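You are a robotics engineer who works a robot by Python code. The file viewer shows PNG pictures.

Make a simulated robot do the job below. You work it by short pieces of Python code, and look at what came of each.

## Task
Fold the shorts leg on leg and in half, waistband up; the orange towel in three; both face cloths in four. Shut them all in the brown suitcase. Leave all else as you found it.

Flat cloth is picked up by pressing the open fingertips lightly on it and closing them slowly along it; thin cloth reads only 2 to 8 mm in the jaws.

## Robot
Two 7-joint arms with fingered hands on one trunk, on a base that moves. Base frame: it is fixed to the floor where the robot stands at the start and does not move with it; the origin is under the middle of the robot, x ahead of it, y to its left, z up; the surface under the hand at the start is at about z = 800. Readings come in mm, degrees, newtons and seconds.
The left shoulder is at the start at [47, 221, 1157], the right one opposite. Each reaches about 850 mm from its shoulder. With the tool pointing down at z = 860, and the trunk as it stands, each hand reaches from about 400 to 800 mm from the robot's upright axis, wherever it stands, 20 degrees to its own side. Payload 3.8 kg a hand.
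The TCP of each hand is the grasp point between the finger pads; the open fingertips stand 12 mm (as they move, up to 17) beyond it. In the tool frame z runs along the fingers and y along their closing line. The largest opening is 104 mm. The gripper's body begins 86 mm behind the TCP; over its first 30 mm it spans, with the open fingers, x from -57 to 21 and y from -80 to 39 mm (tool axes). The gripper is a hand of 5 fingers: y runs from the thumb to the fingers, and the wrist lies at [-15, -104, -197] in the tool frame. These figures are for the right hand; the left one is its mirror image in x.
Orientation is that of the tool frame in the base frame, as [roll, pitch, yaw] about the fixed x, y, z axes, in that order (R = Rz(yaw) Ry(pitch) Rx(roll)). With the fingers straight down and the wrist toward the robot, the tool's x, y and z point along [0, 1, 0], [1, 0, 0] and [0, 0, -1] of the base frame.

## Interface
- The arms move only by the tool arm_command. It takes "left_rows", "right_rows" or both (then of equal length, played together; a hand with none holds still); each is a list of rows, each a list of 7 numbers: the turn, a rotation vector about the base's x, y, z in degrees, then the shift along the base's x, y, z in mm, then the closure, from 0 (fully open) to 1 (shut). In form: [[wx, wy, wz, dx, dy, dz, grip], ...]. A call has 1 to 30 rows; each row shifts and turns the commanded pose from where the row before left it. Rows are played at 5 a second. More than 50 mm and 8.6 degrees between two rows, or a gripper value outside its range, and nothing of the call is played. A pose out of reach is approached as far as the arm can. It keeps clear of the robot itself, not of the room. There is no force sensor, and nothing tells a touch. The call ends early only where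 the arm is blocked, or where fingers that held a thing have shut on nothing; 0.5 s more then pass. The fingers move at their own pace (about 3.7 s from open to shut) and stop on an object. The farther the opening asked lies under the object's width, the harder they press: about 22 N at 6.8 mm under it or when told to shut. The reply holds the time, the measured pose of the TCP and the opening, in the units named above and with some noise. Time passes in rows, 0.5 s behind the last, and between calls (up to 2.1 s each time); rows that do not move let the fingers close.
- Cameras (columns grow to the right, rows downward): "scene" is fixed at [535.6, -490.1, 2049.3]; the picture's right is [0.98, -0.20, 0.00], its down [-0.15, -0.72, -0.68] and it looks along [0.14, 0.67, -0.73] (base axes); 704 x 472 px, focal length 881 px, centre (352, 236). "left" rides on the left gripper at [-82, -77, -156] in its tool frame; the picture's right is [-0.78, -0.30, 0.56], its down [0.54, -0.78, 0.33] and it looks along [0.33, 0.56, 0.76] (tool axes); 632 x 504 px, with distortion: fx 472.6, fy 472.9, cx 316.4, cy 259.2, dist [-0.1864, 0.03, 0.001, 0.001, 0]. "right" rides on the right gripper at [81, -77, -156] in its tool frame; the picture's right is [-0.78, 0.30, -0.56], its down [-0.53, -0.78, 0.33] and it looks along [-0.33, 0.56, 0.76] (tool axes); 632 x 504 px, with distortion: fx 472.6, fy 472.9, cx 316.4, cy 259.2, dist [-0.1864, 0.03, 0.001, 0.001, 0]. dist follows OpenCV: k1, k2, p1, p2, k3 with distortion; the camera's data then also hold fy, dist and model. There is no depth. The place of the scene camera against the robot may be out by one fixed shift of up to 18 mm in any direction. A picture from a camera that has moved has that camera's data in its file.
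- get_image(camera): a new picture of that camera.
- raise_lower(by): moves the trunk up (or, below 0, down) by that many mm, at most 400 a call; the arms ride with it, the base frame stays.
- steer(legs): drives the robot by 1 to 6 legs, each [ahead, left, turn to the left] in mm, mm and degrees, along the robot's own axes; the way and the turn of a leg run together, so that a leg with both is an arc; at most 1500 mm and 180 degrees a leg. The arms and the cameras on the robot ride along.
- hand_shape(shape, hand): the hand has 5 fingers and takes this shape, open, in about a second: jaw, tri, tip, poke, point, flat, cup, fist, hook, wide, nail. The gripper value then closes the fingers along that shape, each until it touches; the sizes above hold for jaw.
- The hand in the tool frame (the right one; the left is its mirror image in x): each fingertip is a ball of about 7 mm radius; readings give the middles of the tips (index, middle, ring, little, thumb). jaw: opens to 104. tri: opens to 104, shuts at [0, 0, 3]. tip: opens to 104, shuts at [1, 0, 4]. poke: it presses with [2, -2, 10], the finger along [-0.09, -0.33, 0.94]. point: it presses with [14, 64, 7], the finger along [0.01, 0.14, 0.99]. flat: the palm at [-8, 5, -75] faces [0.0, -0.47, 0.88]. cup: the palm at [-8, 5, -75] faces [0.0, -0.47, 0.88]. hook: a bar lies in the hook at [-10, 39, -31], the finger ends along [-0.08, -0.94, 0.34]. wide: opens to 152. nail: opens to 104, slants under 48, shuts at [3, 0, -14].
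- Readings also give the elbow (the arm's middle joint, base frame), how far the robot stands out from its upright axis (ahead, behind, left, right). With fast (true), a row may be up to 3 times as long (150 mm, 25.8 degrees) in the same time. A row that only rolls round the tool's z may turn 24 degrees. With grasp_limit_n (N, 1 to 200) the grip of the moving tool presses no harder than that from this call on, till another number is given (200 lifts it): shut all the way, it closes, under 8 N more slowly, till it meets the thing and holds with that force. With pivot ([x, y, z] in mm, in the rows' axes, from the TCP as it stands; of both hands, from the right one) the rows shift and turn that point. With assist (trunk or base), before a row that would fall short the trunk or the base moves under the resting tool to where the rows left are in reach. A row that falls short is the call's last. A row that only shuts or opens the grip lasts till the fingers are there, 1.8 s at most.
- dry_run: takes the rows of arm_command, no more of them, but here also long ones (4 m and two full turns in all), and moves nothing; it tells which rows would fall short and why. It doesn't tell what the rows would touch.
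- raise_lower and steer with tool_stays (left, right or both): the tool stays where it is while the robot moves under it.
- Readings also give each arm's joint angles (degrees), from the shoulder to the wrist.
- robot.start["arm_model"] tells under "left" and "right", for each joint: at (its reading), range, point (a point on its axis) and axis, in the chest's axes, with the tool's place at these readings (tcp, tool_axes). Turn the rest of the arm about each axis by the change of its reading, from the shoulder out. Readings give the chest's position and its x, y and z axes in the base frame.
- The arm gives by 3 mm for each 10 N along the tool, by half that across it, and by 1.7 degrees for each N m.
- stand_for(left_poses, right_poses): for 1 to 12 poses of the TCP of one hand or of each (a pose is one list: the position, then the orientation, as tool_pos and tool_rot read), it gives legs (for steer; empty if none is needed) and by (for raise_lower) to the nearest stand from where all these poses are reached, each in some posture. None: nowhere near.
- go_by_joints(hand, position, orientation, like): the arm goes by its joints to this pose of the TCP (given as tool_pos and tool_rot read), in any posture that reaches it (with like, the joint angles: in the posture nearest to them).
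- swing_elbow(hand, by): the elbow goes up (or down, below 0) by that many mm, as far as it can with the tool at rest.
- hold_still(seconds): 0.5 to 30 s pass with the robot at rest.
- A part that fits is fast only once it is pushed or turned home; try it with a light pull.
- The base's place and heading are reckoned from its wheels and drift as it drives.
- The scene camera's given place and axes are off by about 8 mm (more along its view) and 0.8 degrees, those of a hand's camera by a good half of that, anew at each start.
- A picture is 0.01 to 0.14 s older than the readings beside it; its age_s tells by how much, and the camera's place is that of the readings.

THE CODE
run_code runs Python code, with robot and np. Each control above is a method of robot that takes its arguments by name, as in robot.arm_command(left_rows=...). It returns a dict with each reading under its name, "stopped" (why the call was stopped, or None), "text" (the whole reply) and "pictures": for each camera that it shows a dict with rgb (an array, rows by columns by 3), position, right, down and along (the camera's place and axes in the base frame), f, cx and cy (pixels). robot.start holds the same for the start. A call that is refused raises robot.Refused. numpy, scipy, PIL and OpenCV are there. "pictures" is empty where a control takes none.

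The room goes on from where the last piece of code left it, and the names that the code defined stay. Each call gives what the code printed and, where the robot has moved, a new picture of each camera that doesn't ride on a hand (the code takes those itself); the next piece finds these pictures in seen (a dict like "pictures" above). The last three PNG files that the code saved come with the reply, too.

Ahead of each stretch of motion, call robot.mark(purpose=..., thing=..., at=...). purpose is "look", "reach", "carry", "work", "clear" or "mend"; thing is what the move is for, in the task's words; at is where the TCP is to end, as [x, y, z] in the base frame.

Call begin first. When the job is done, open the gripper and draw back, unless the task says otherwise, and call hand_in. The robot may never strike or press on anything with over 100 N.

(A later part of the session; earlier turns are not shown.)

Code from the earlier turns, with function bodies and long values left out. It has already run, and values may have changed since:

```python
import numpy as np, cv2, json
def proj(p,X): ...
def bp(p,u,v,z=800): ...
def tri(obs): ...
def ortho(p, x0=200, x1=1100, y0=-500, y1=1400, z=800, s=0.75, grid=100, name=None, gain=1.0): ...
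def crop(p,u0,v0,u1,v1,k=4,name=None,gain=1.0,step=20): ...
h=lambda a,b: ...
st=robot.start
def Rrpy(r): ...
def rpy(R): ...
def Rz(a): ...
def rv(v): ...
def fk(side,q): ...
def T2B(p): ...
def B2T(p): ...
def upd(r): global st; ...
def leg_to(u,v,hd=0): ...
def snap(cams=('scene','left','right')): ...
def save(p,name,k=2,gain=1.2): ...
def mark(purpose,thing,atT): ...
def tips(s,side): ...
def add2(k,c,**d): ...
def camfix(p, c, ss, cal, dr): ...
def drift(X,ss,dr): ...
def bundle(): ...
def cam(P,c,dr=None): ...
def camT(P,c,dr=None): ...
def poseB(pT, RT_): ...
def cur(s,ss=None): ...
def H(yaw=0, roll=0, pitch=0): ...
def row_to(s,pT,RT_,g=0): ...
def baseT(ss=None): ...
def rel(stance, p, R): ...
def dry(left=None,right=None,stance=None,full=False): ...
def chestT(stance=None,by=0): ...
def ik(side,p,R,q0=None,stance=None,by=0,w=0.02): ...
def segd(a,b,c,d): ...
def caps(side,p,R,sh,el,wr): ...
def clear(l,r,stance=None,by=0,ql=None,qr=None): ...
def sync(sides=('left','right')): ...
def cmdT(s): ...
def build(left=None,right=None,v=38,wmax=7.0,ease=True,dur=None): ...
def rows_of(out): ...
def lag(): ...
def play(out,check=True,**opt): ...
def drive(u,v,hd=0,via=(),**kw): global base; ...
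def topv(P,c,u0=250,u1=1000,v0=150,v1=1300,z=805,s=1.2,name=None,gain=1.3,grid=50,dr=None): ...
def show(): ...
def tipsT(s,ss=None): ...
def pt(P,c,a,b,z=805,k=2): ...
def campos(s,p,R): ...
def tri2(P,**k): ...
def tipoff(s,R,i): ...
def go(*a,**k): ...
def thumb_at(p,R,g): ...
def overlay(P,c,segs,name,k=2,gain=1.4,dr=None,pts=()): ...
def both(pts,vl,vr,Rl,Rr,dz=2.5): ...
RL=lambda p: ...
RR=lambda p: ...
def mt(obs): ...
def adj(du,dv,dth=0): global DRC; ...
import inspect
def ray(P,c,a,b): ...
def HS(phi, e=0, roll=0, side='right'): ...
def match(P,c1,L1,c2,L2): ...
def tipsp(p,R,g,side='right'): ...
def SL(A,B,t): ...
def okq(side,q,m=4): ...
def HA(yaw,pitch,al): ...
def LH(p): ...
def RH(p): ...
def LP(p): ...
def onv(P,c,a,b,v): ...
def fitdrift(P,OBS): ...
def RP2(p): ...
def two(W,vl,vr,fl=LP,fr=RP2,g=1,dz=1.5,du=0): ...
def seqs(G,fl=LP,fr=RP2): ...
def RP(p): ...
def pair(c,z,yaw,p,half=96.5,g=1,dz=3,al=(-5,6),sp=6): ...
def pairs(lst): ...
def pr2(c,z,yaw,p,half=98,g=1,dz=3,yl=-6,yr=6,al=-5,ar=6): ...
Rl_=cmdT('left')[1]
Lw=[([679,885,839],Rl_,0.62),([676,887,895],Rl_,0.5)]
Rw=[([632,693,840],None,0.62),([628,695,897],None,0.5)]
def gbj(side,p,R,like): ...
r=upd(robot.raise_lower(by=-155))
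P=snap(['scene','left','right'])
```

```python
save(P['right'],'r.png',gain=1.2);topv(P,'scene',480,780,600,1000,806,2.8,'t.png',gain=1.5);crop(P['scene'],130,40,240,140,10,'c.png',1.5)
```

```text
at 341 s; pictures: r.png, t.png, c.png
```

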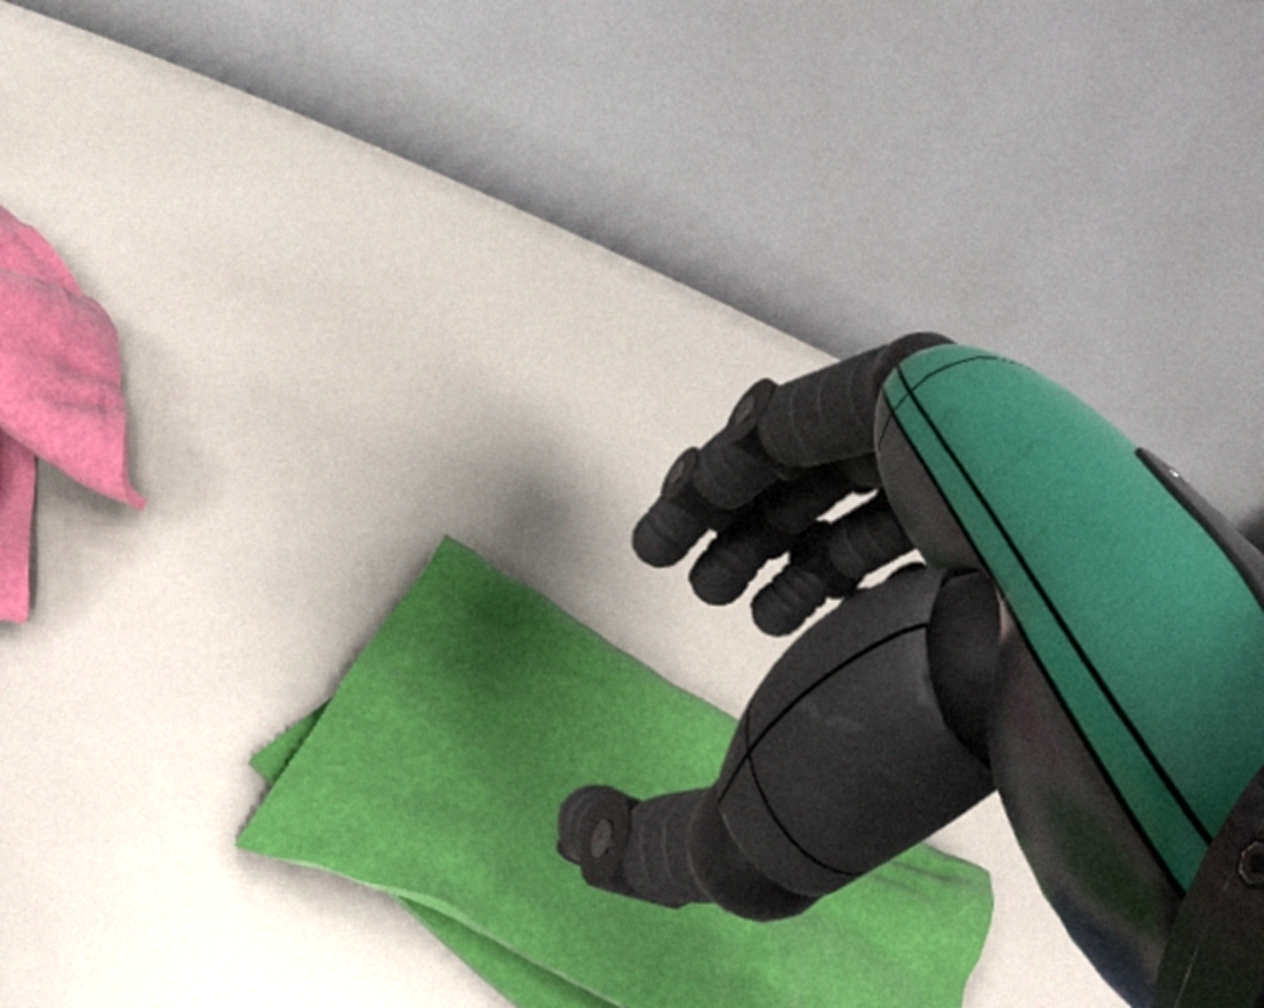

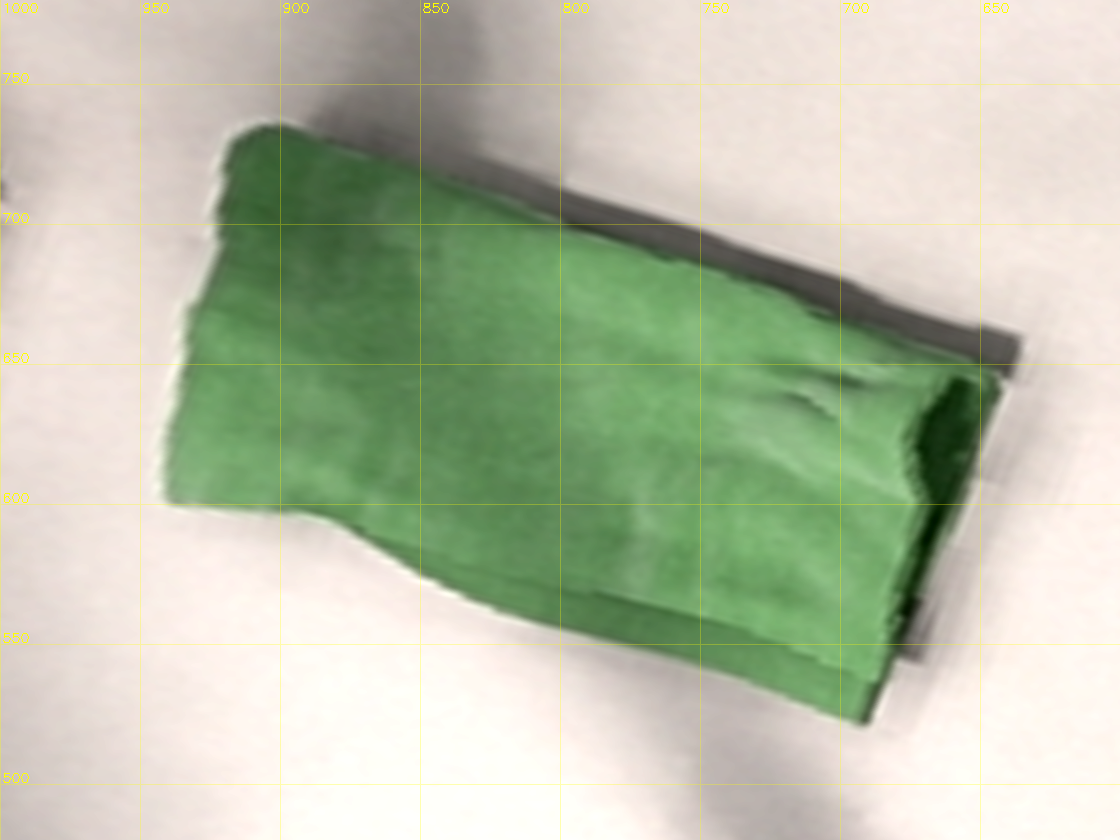

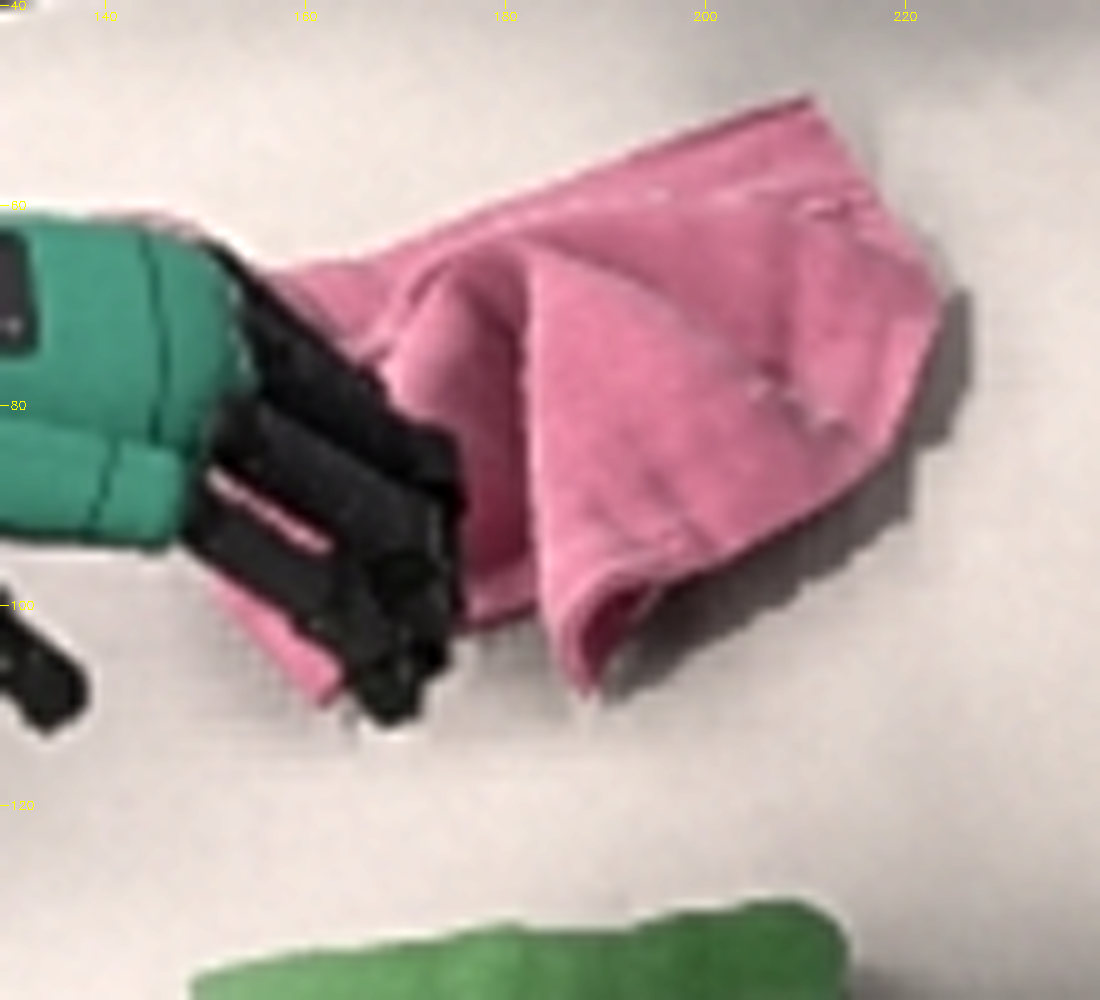

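```python
RLp=HA(4,3,-9);RRp=HA(10,3,9)
clear(([792,1184,815],RLp),([720,1030,818],RRp))
Lw=[([788,1186,862],RLp,0.64)];Rw=[([712,1022,872],RRp,0.55)]
print(dry(left=Lw+[([792,1184,812],RLp,0.64)],right=Rw+[([720,1030,816],RRp,0.55)]))
go(left=Lw,right=Rw,v=28);show()
P=snap(['scene','left','right'])
topv(P,'left',660,900,980,1260,808,3.6,'l.png',gain=1.2);save(P['right'],'r.png',gain=1.2);crop(P['scene'],130,0,250,130,8,'c.png',1.5)
```

```text
None gap 43 (6, 6) L err 0.0 [ 72.  20. -27.  69.  26. -75.  29.] el [ 385. 1327.  888.] | R err 0.0 [ 75.   3. -40.  70.  29. -75.  27.] el [353. 802. 890.]
every row is in reach
ok lag {'left': [1.3, -0.5, -2.3], 'right': [0.0, 0.3, -1.9]} w 38.0 48.3 t 343.2
left T [ 789.3 1185.5  859.7] rpyT [177.1   9.2  93.4] w 38.0 elbowT [ 393. 1328.  905.] q [76, 21, -27, 71, 28, -80, 29]
right T [ 712.  1022.3  870.1] rpyT [177.4  -9.2 100.5] w 48.3 elbowT [365. 785. 919.] q [82, 6, -43, 73, 36, -80, 30]
base [  17.1 1056.2   -5.1] chest z 1035.5 travel [-118.0, 338.0] t 343.2
at 343 s; pictures: scene, l.png, r.png, c.png
```

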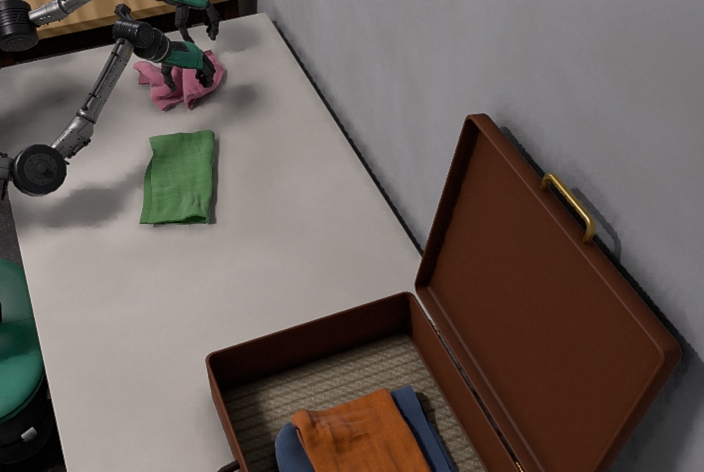

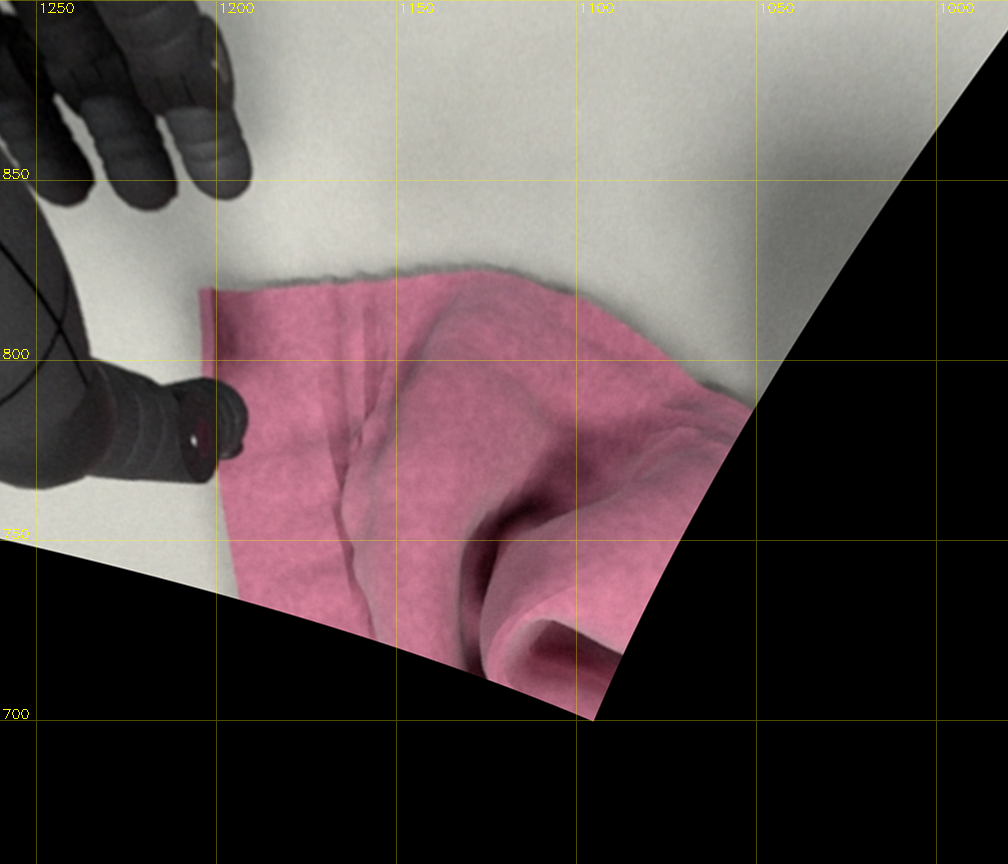

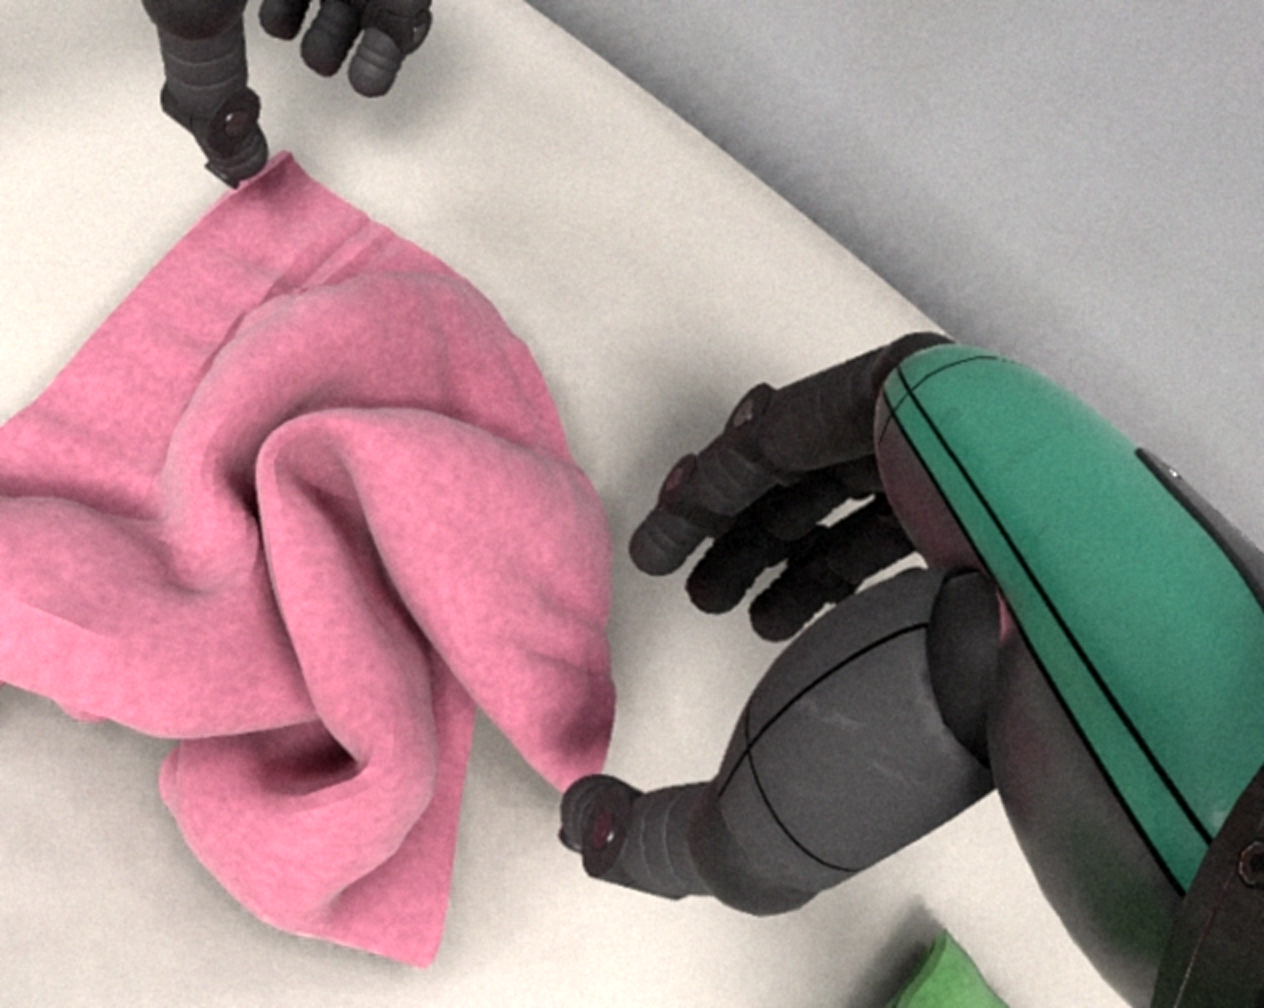

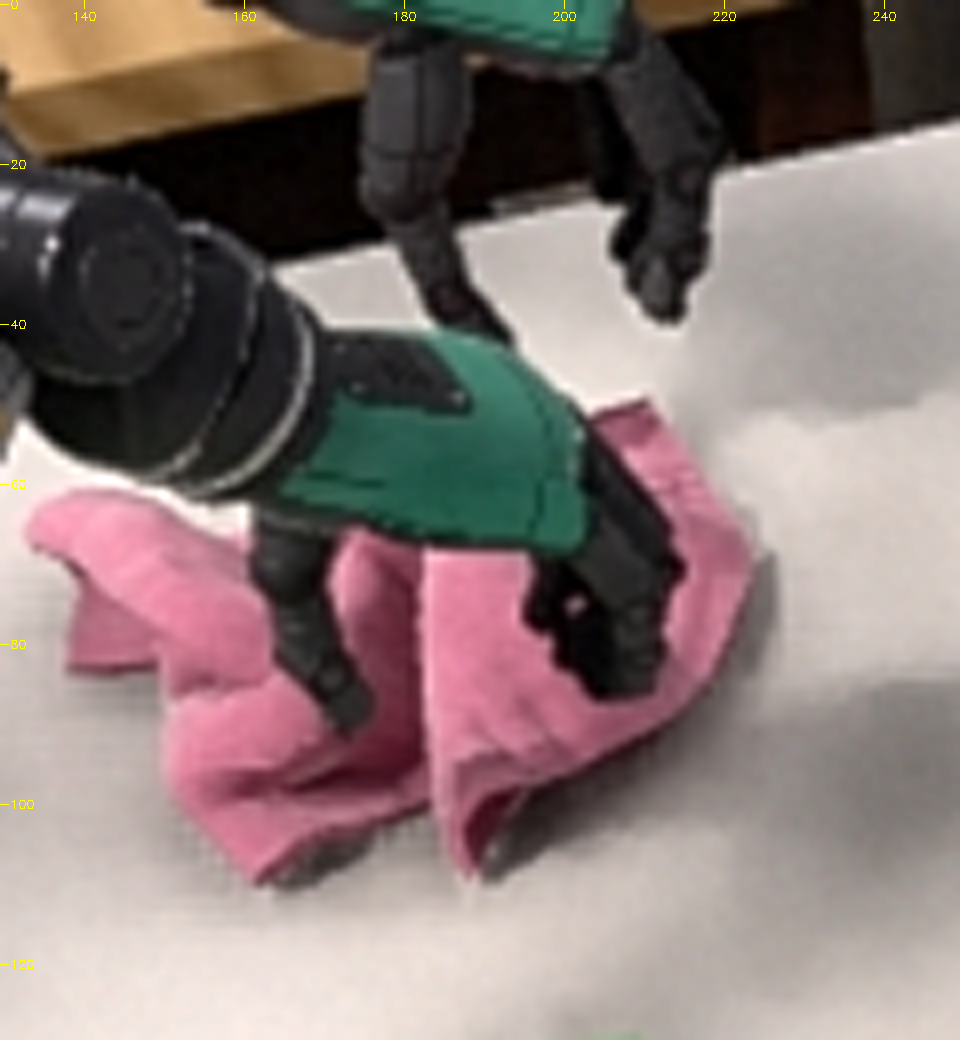

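```python
GR_=np.array([718,1027,816.]);GL_=np.array([788,1183,812.])
pts=tipsp(GR_,RRp,0.6);pts+= [p+[0,0,12] for p in pts]
overlay(P,'right',[([703,1003,806],[703,1003,806])],'r.png',gain=1.2,pts=pts+tipsp(GL_,RLp,0.66,'left'))
print(tri2(P,scene=(381,196),right=(612,690)),tri2(P,scene=(324,218),right=(428,965)),tri2(P,scene=(421,99),right=(286,153)))
print(np.round(tipsp(GL_,RLp,0.66,'left')),np.round(tipsp(GR_,RRp,0.6)))
```

```text
(array([ 721.3, 1017.6,  828. ]), [array([ 1.7, -1.5]), array([-4.2,  8.9])]) (array([ 650. , 1019.5,  812. ]), [array([-0.3,  0.1]), array([ 0.8, -1.2])]) (array([ 814.6, 1192.2,  819.1]), [array([ 0. , -0.1]), array([-0.1,  0.4])])
[[ 813. 1178.  810.]
 [ 812. 1195.  808.]
 [ 763. 1181.  808.]] [[ 744. 1038.  814.]
 [ 747. 1022.  812.]
 [ 690. 1022.  812.]]
at 343 s; pictures: r.png
```

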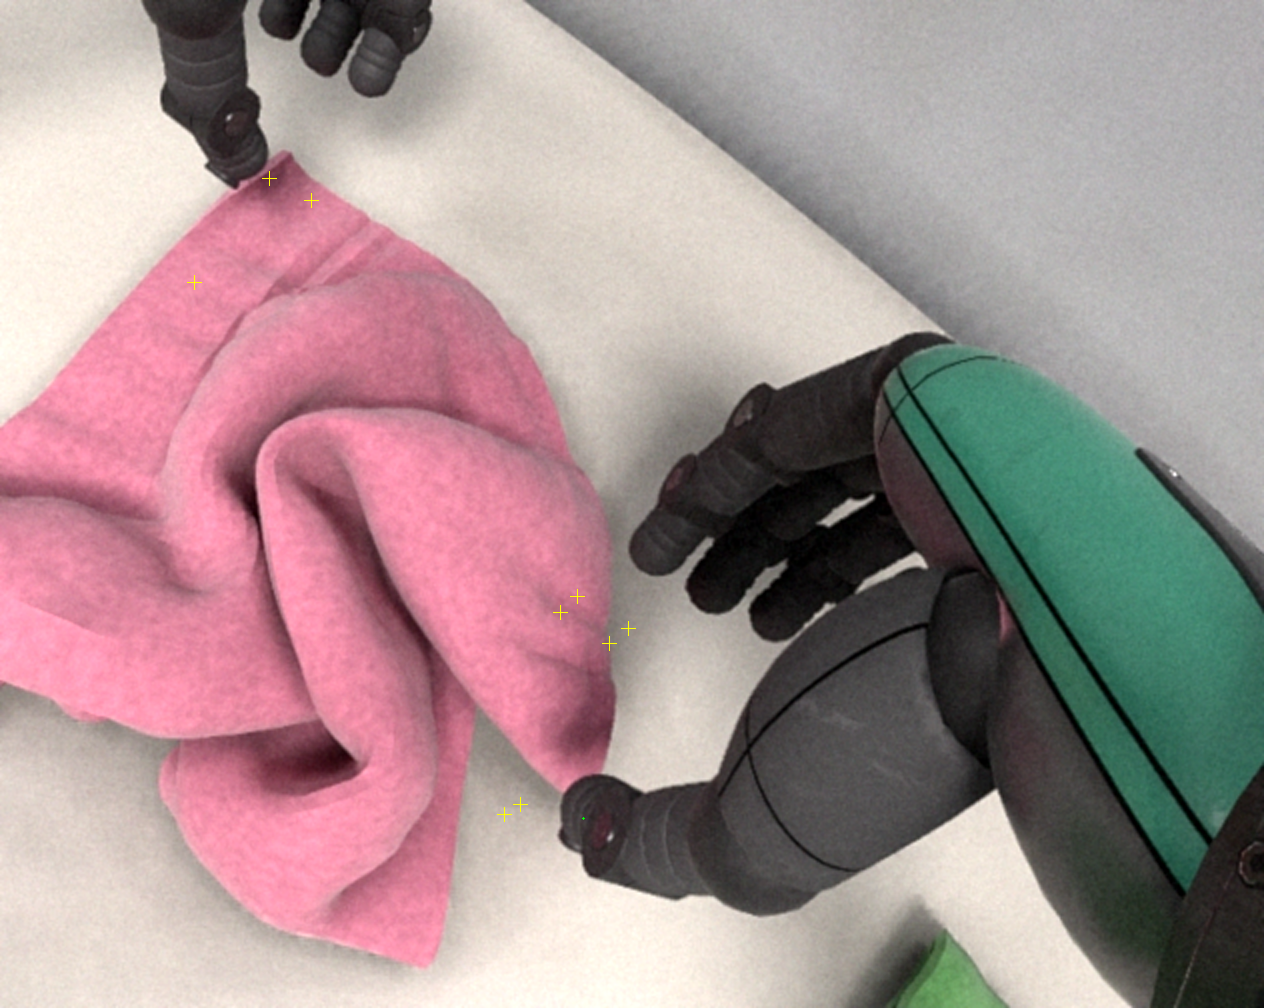

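```python
go(left=[([787,1184,830],RLp,0.66),([786.5,1184,814],HA(4,2,-7),0.66)],right=[([717,1026,840],RRp,0.6),([718,1027,818],HA(10,2,7),0.6)],v=[18,9])
print(tipsT('left').round(1),tipsT('right').round(1));show()
```

```text
ok lag {'left': [0.6, 0.2, 0.0], 'right': [0.5, 0.6, 0.7]} w 35.7 40.7 t 344.9
[[ 812.6 1179.7  811. ]
 [ 810.8 1196.7  809.7]
 [ 811.5 1212.7  811.6]
 [ 811.4 1229.3  821. ]
 [ 762.6 1182.6  810.1]] [[ 745.1 1038.5  816.9]
 [ 748.5 1022.4  813.6]
 [ 751.3 1005.4  815.2]
 [ 755.6  988.9  826.6]
 [ 689.5 1023.1  815.5]]
left T [ 787.1 1184.2  814. ] rpyT [178.    7.2  93.5] w 35.7 elbowT [ 386. 1326.  889.] q [73, 20, -28, 70, 26, -77, 29]
right T [ 718.5 1027.6  818.7] rpyT [178.   -6.9 100.3] w 40.7 elbowT [359. 793. 904.] q [79, 5, -46, 69, 33, -75, 30]
base [  17.1 1056.2   -5.1] chest z 1035.7 travel [-118.0, 338.0] t 344.9
at 345 s; pictures: scene
```

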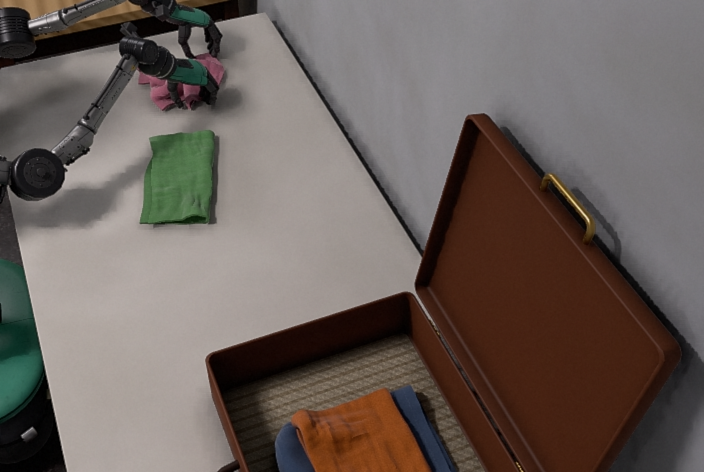

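```python
go(left=[([786.5,1184,813],HA(4,2.5,-7),0.7),([786.5,1184,812.8],HA(4,4,-7),1.0),(None,None,1.0)],right=[([718,1027,818],HA(10,3,7),0.65),([718,1027,818],HA(10,4,7),1.0),(None,None,1.0)],dur=[1,8,3],ease=False)
P=snap(['scene','left','right'])
save(P['left'],'l.png',gain=1.2);save(P['right'],'r.png',gain=1.2)
```

```text
ok lag {'left': [0.7, -0.3, 0.3], 'right': [-0.4, 0.8, 0.4]} w 6.5 10.6 t 347.8
at 348 s; pictures: scene, l.png, r.png
```

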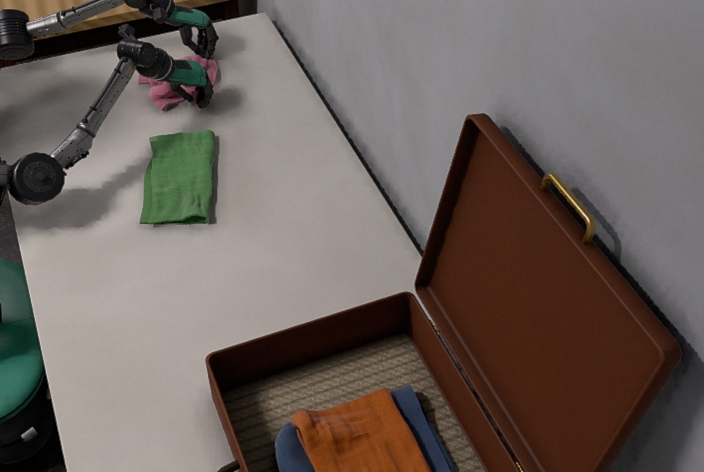

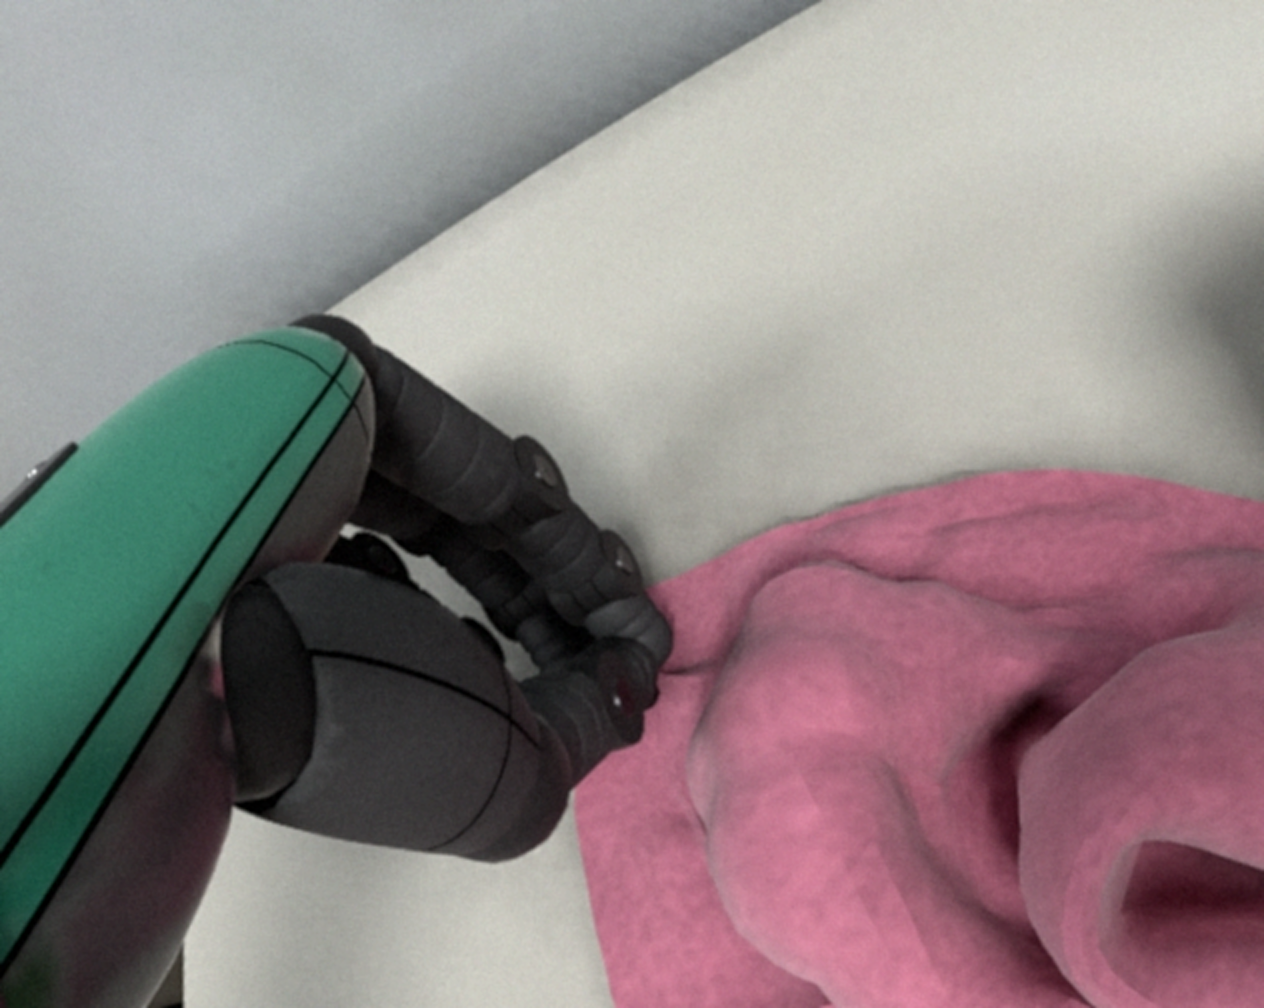

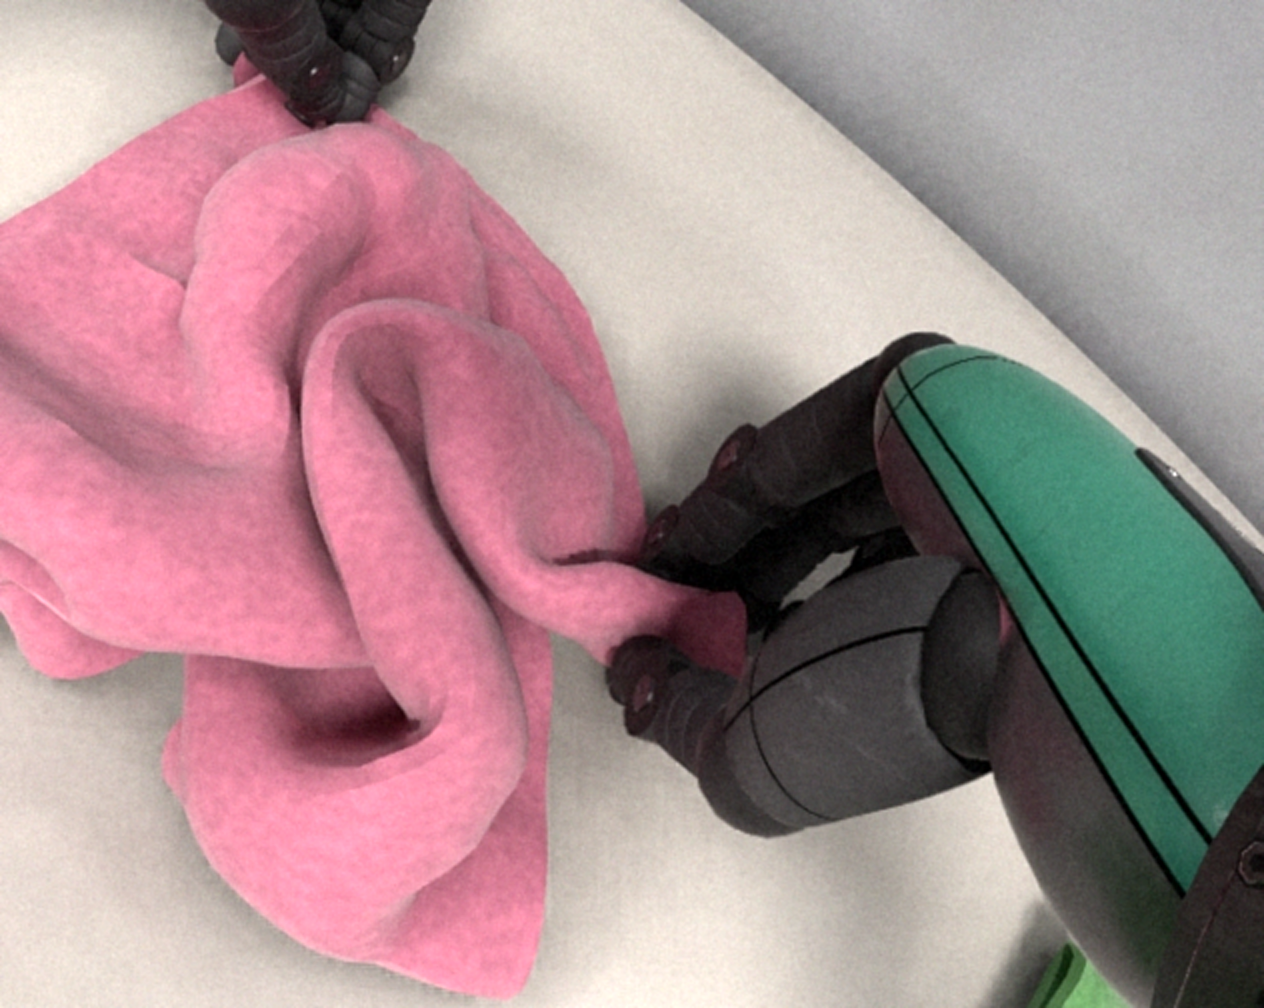

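```python
show()
P=snap(['scene','left','right'])
for c in ['scene','left','right']:
    save(P,c,f'{c}_now.png') if False else None
```

```text
left T [ 787.2 1183.7  813.1] rpyT [175.8   6.9  93.3] w 6.5 elbowT [ 382. 1331.  882.] q [71, 21, -28, 72, 24, -76, 30]
right T [ 717.6 1027.8  818.4] rpyT [176.3  -7.3 100.6] w 10.6 elbowT [356. 788. 897.] q [78, 6, -46, 72, 32, -74, 30]
base [  17.1 1056.2   -5.1] chest z 1035.6 travel [-118.0, 338.0] t 347.8
at 348 s; pictures: none, as the robot has not moved
```

```python
save(P['scene'],'s.png');save(P['left'],'l.png');save(P['right'],'r.png')
```

```text
at 348 s; pictures: s.png, l.png, r.png
```

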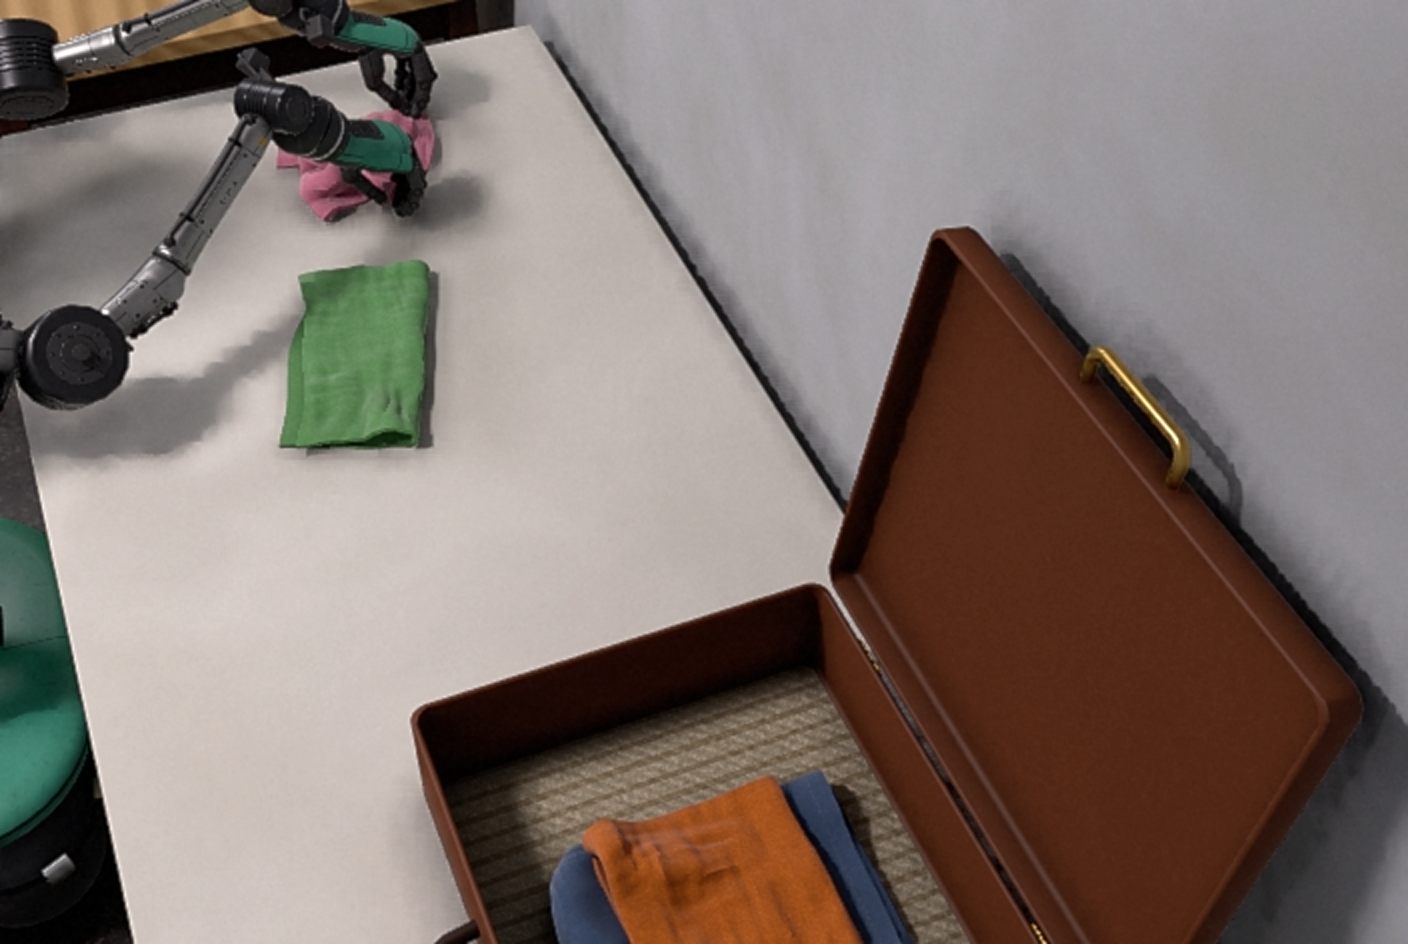

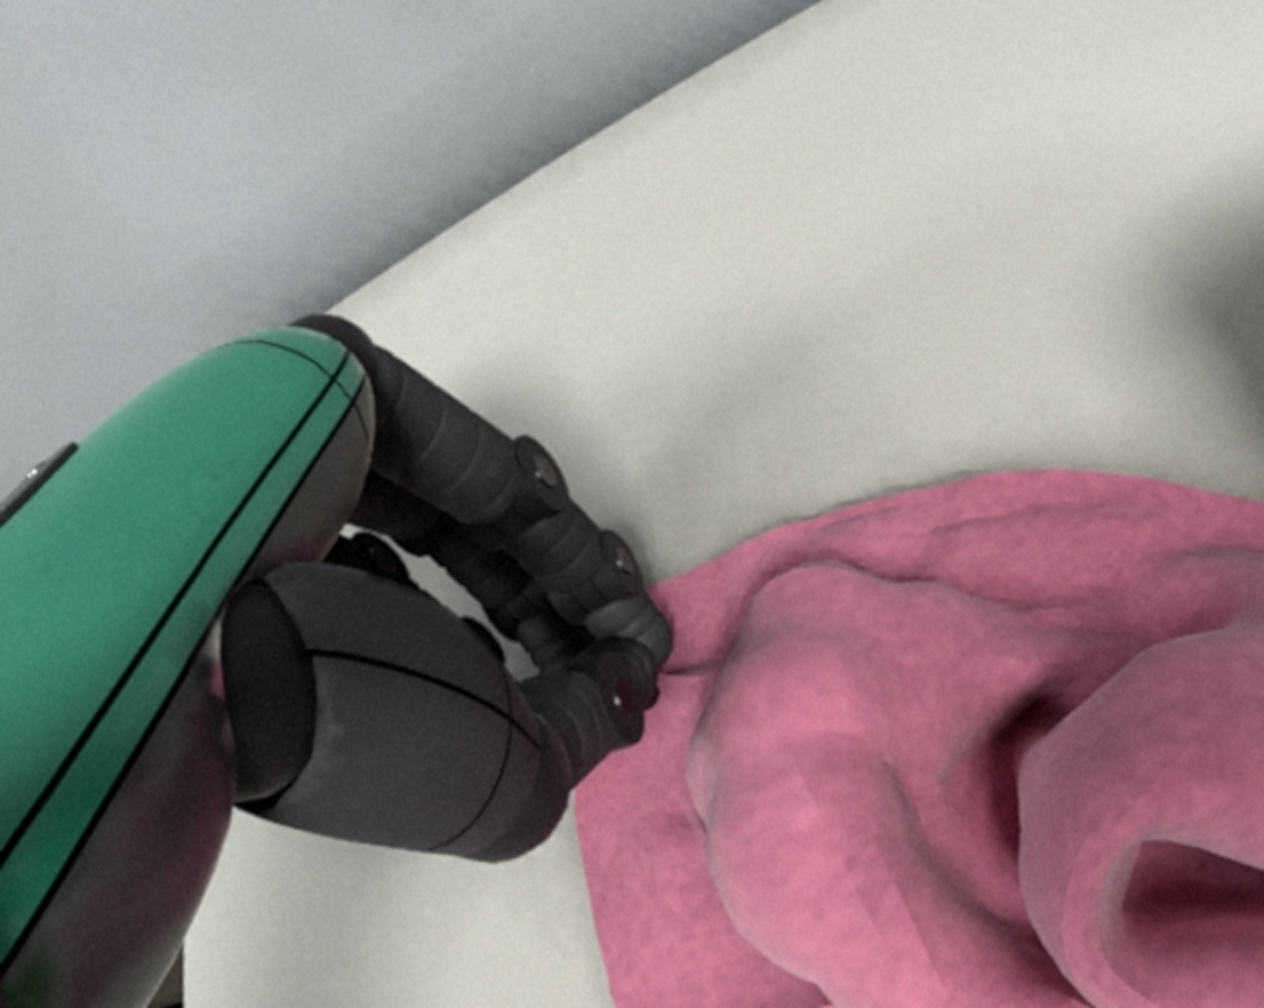

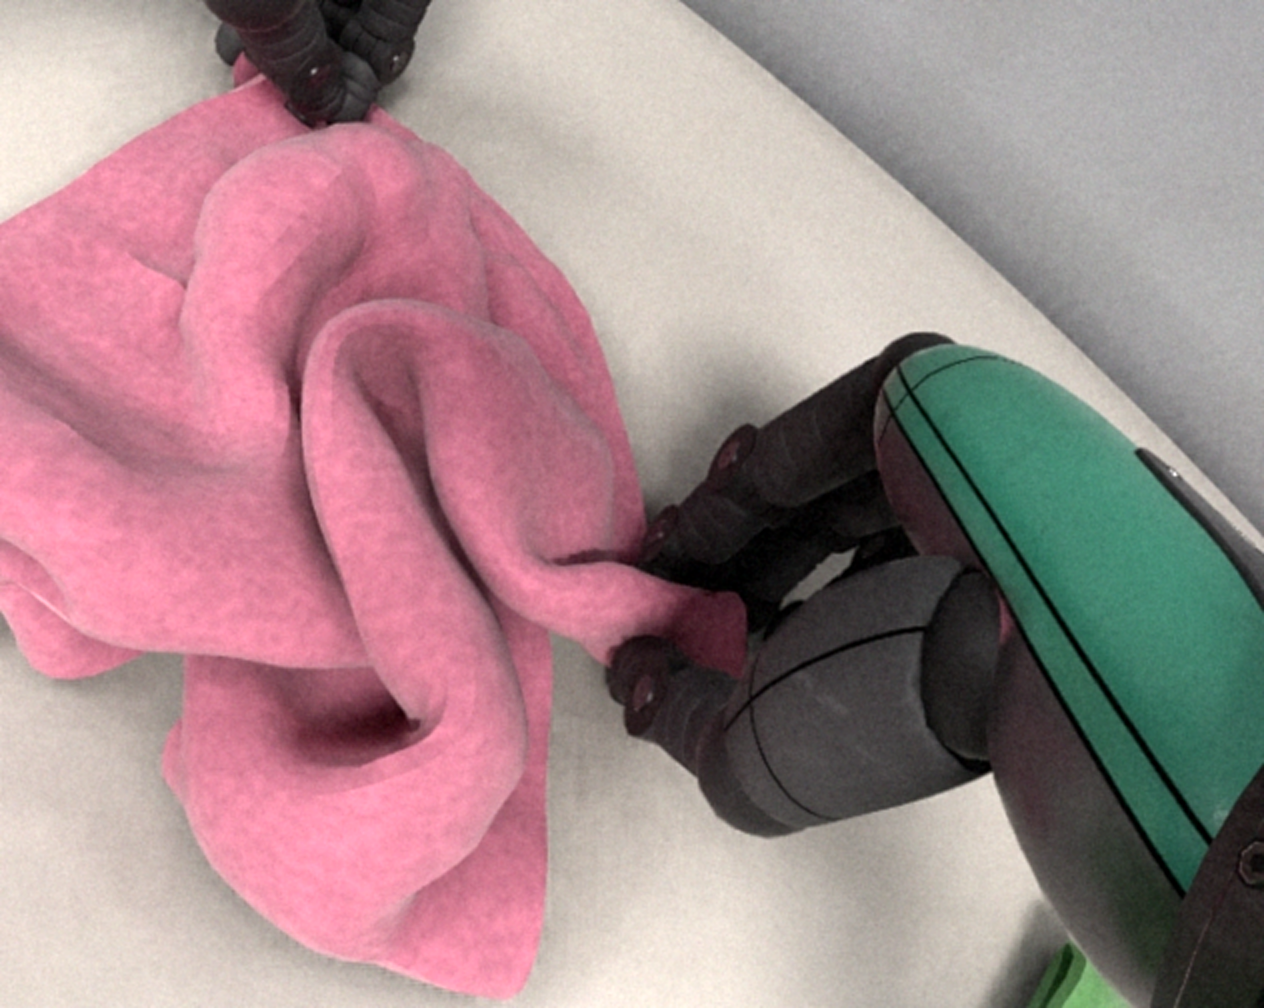

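```python
mark('work','pink face cloth',[690,1205,1080])
go(left=[([778,1186,870],HA(2,6,-6),1)],right=[([722,1018,874],HA(9,6,6),1)],v=22)
P=snap();save(P['scene'],'s.png');save(P['left'],'l.png');save(P['right'],'r.png');show()
```

```text
ok lag {'left': [0.8, 0.7, -2.1], 'right': [0.6, 0.5, -2.5]} w 6.1 9.1 t 349.2
left T [ 778.8 1186.7  867.9] rpyT [174.4   6.   91.5] w 6.1 elbowT [ 388. 1335.  897.] q [74, 22, -27, 77, 26, -82, 28]
right T [ 722.6 1018.5  871.5] rpyT [174.5  -6.1  99.7] w 9.1 elbowT [365. 787. 919.] q [82, 6, -44, 73, 32, -78, 31]
base [  17.1 1056.2   -5.1] chest z 1035.4 travel [-118.0, 338.0] t 349.2
at 349 s; pictures: scene, s.png, l.png, r.png
```

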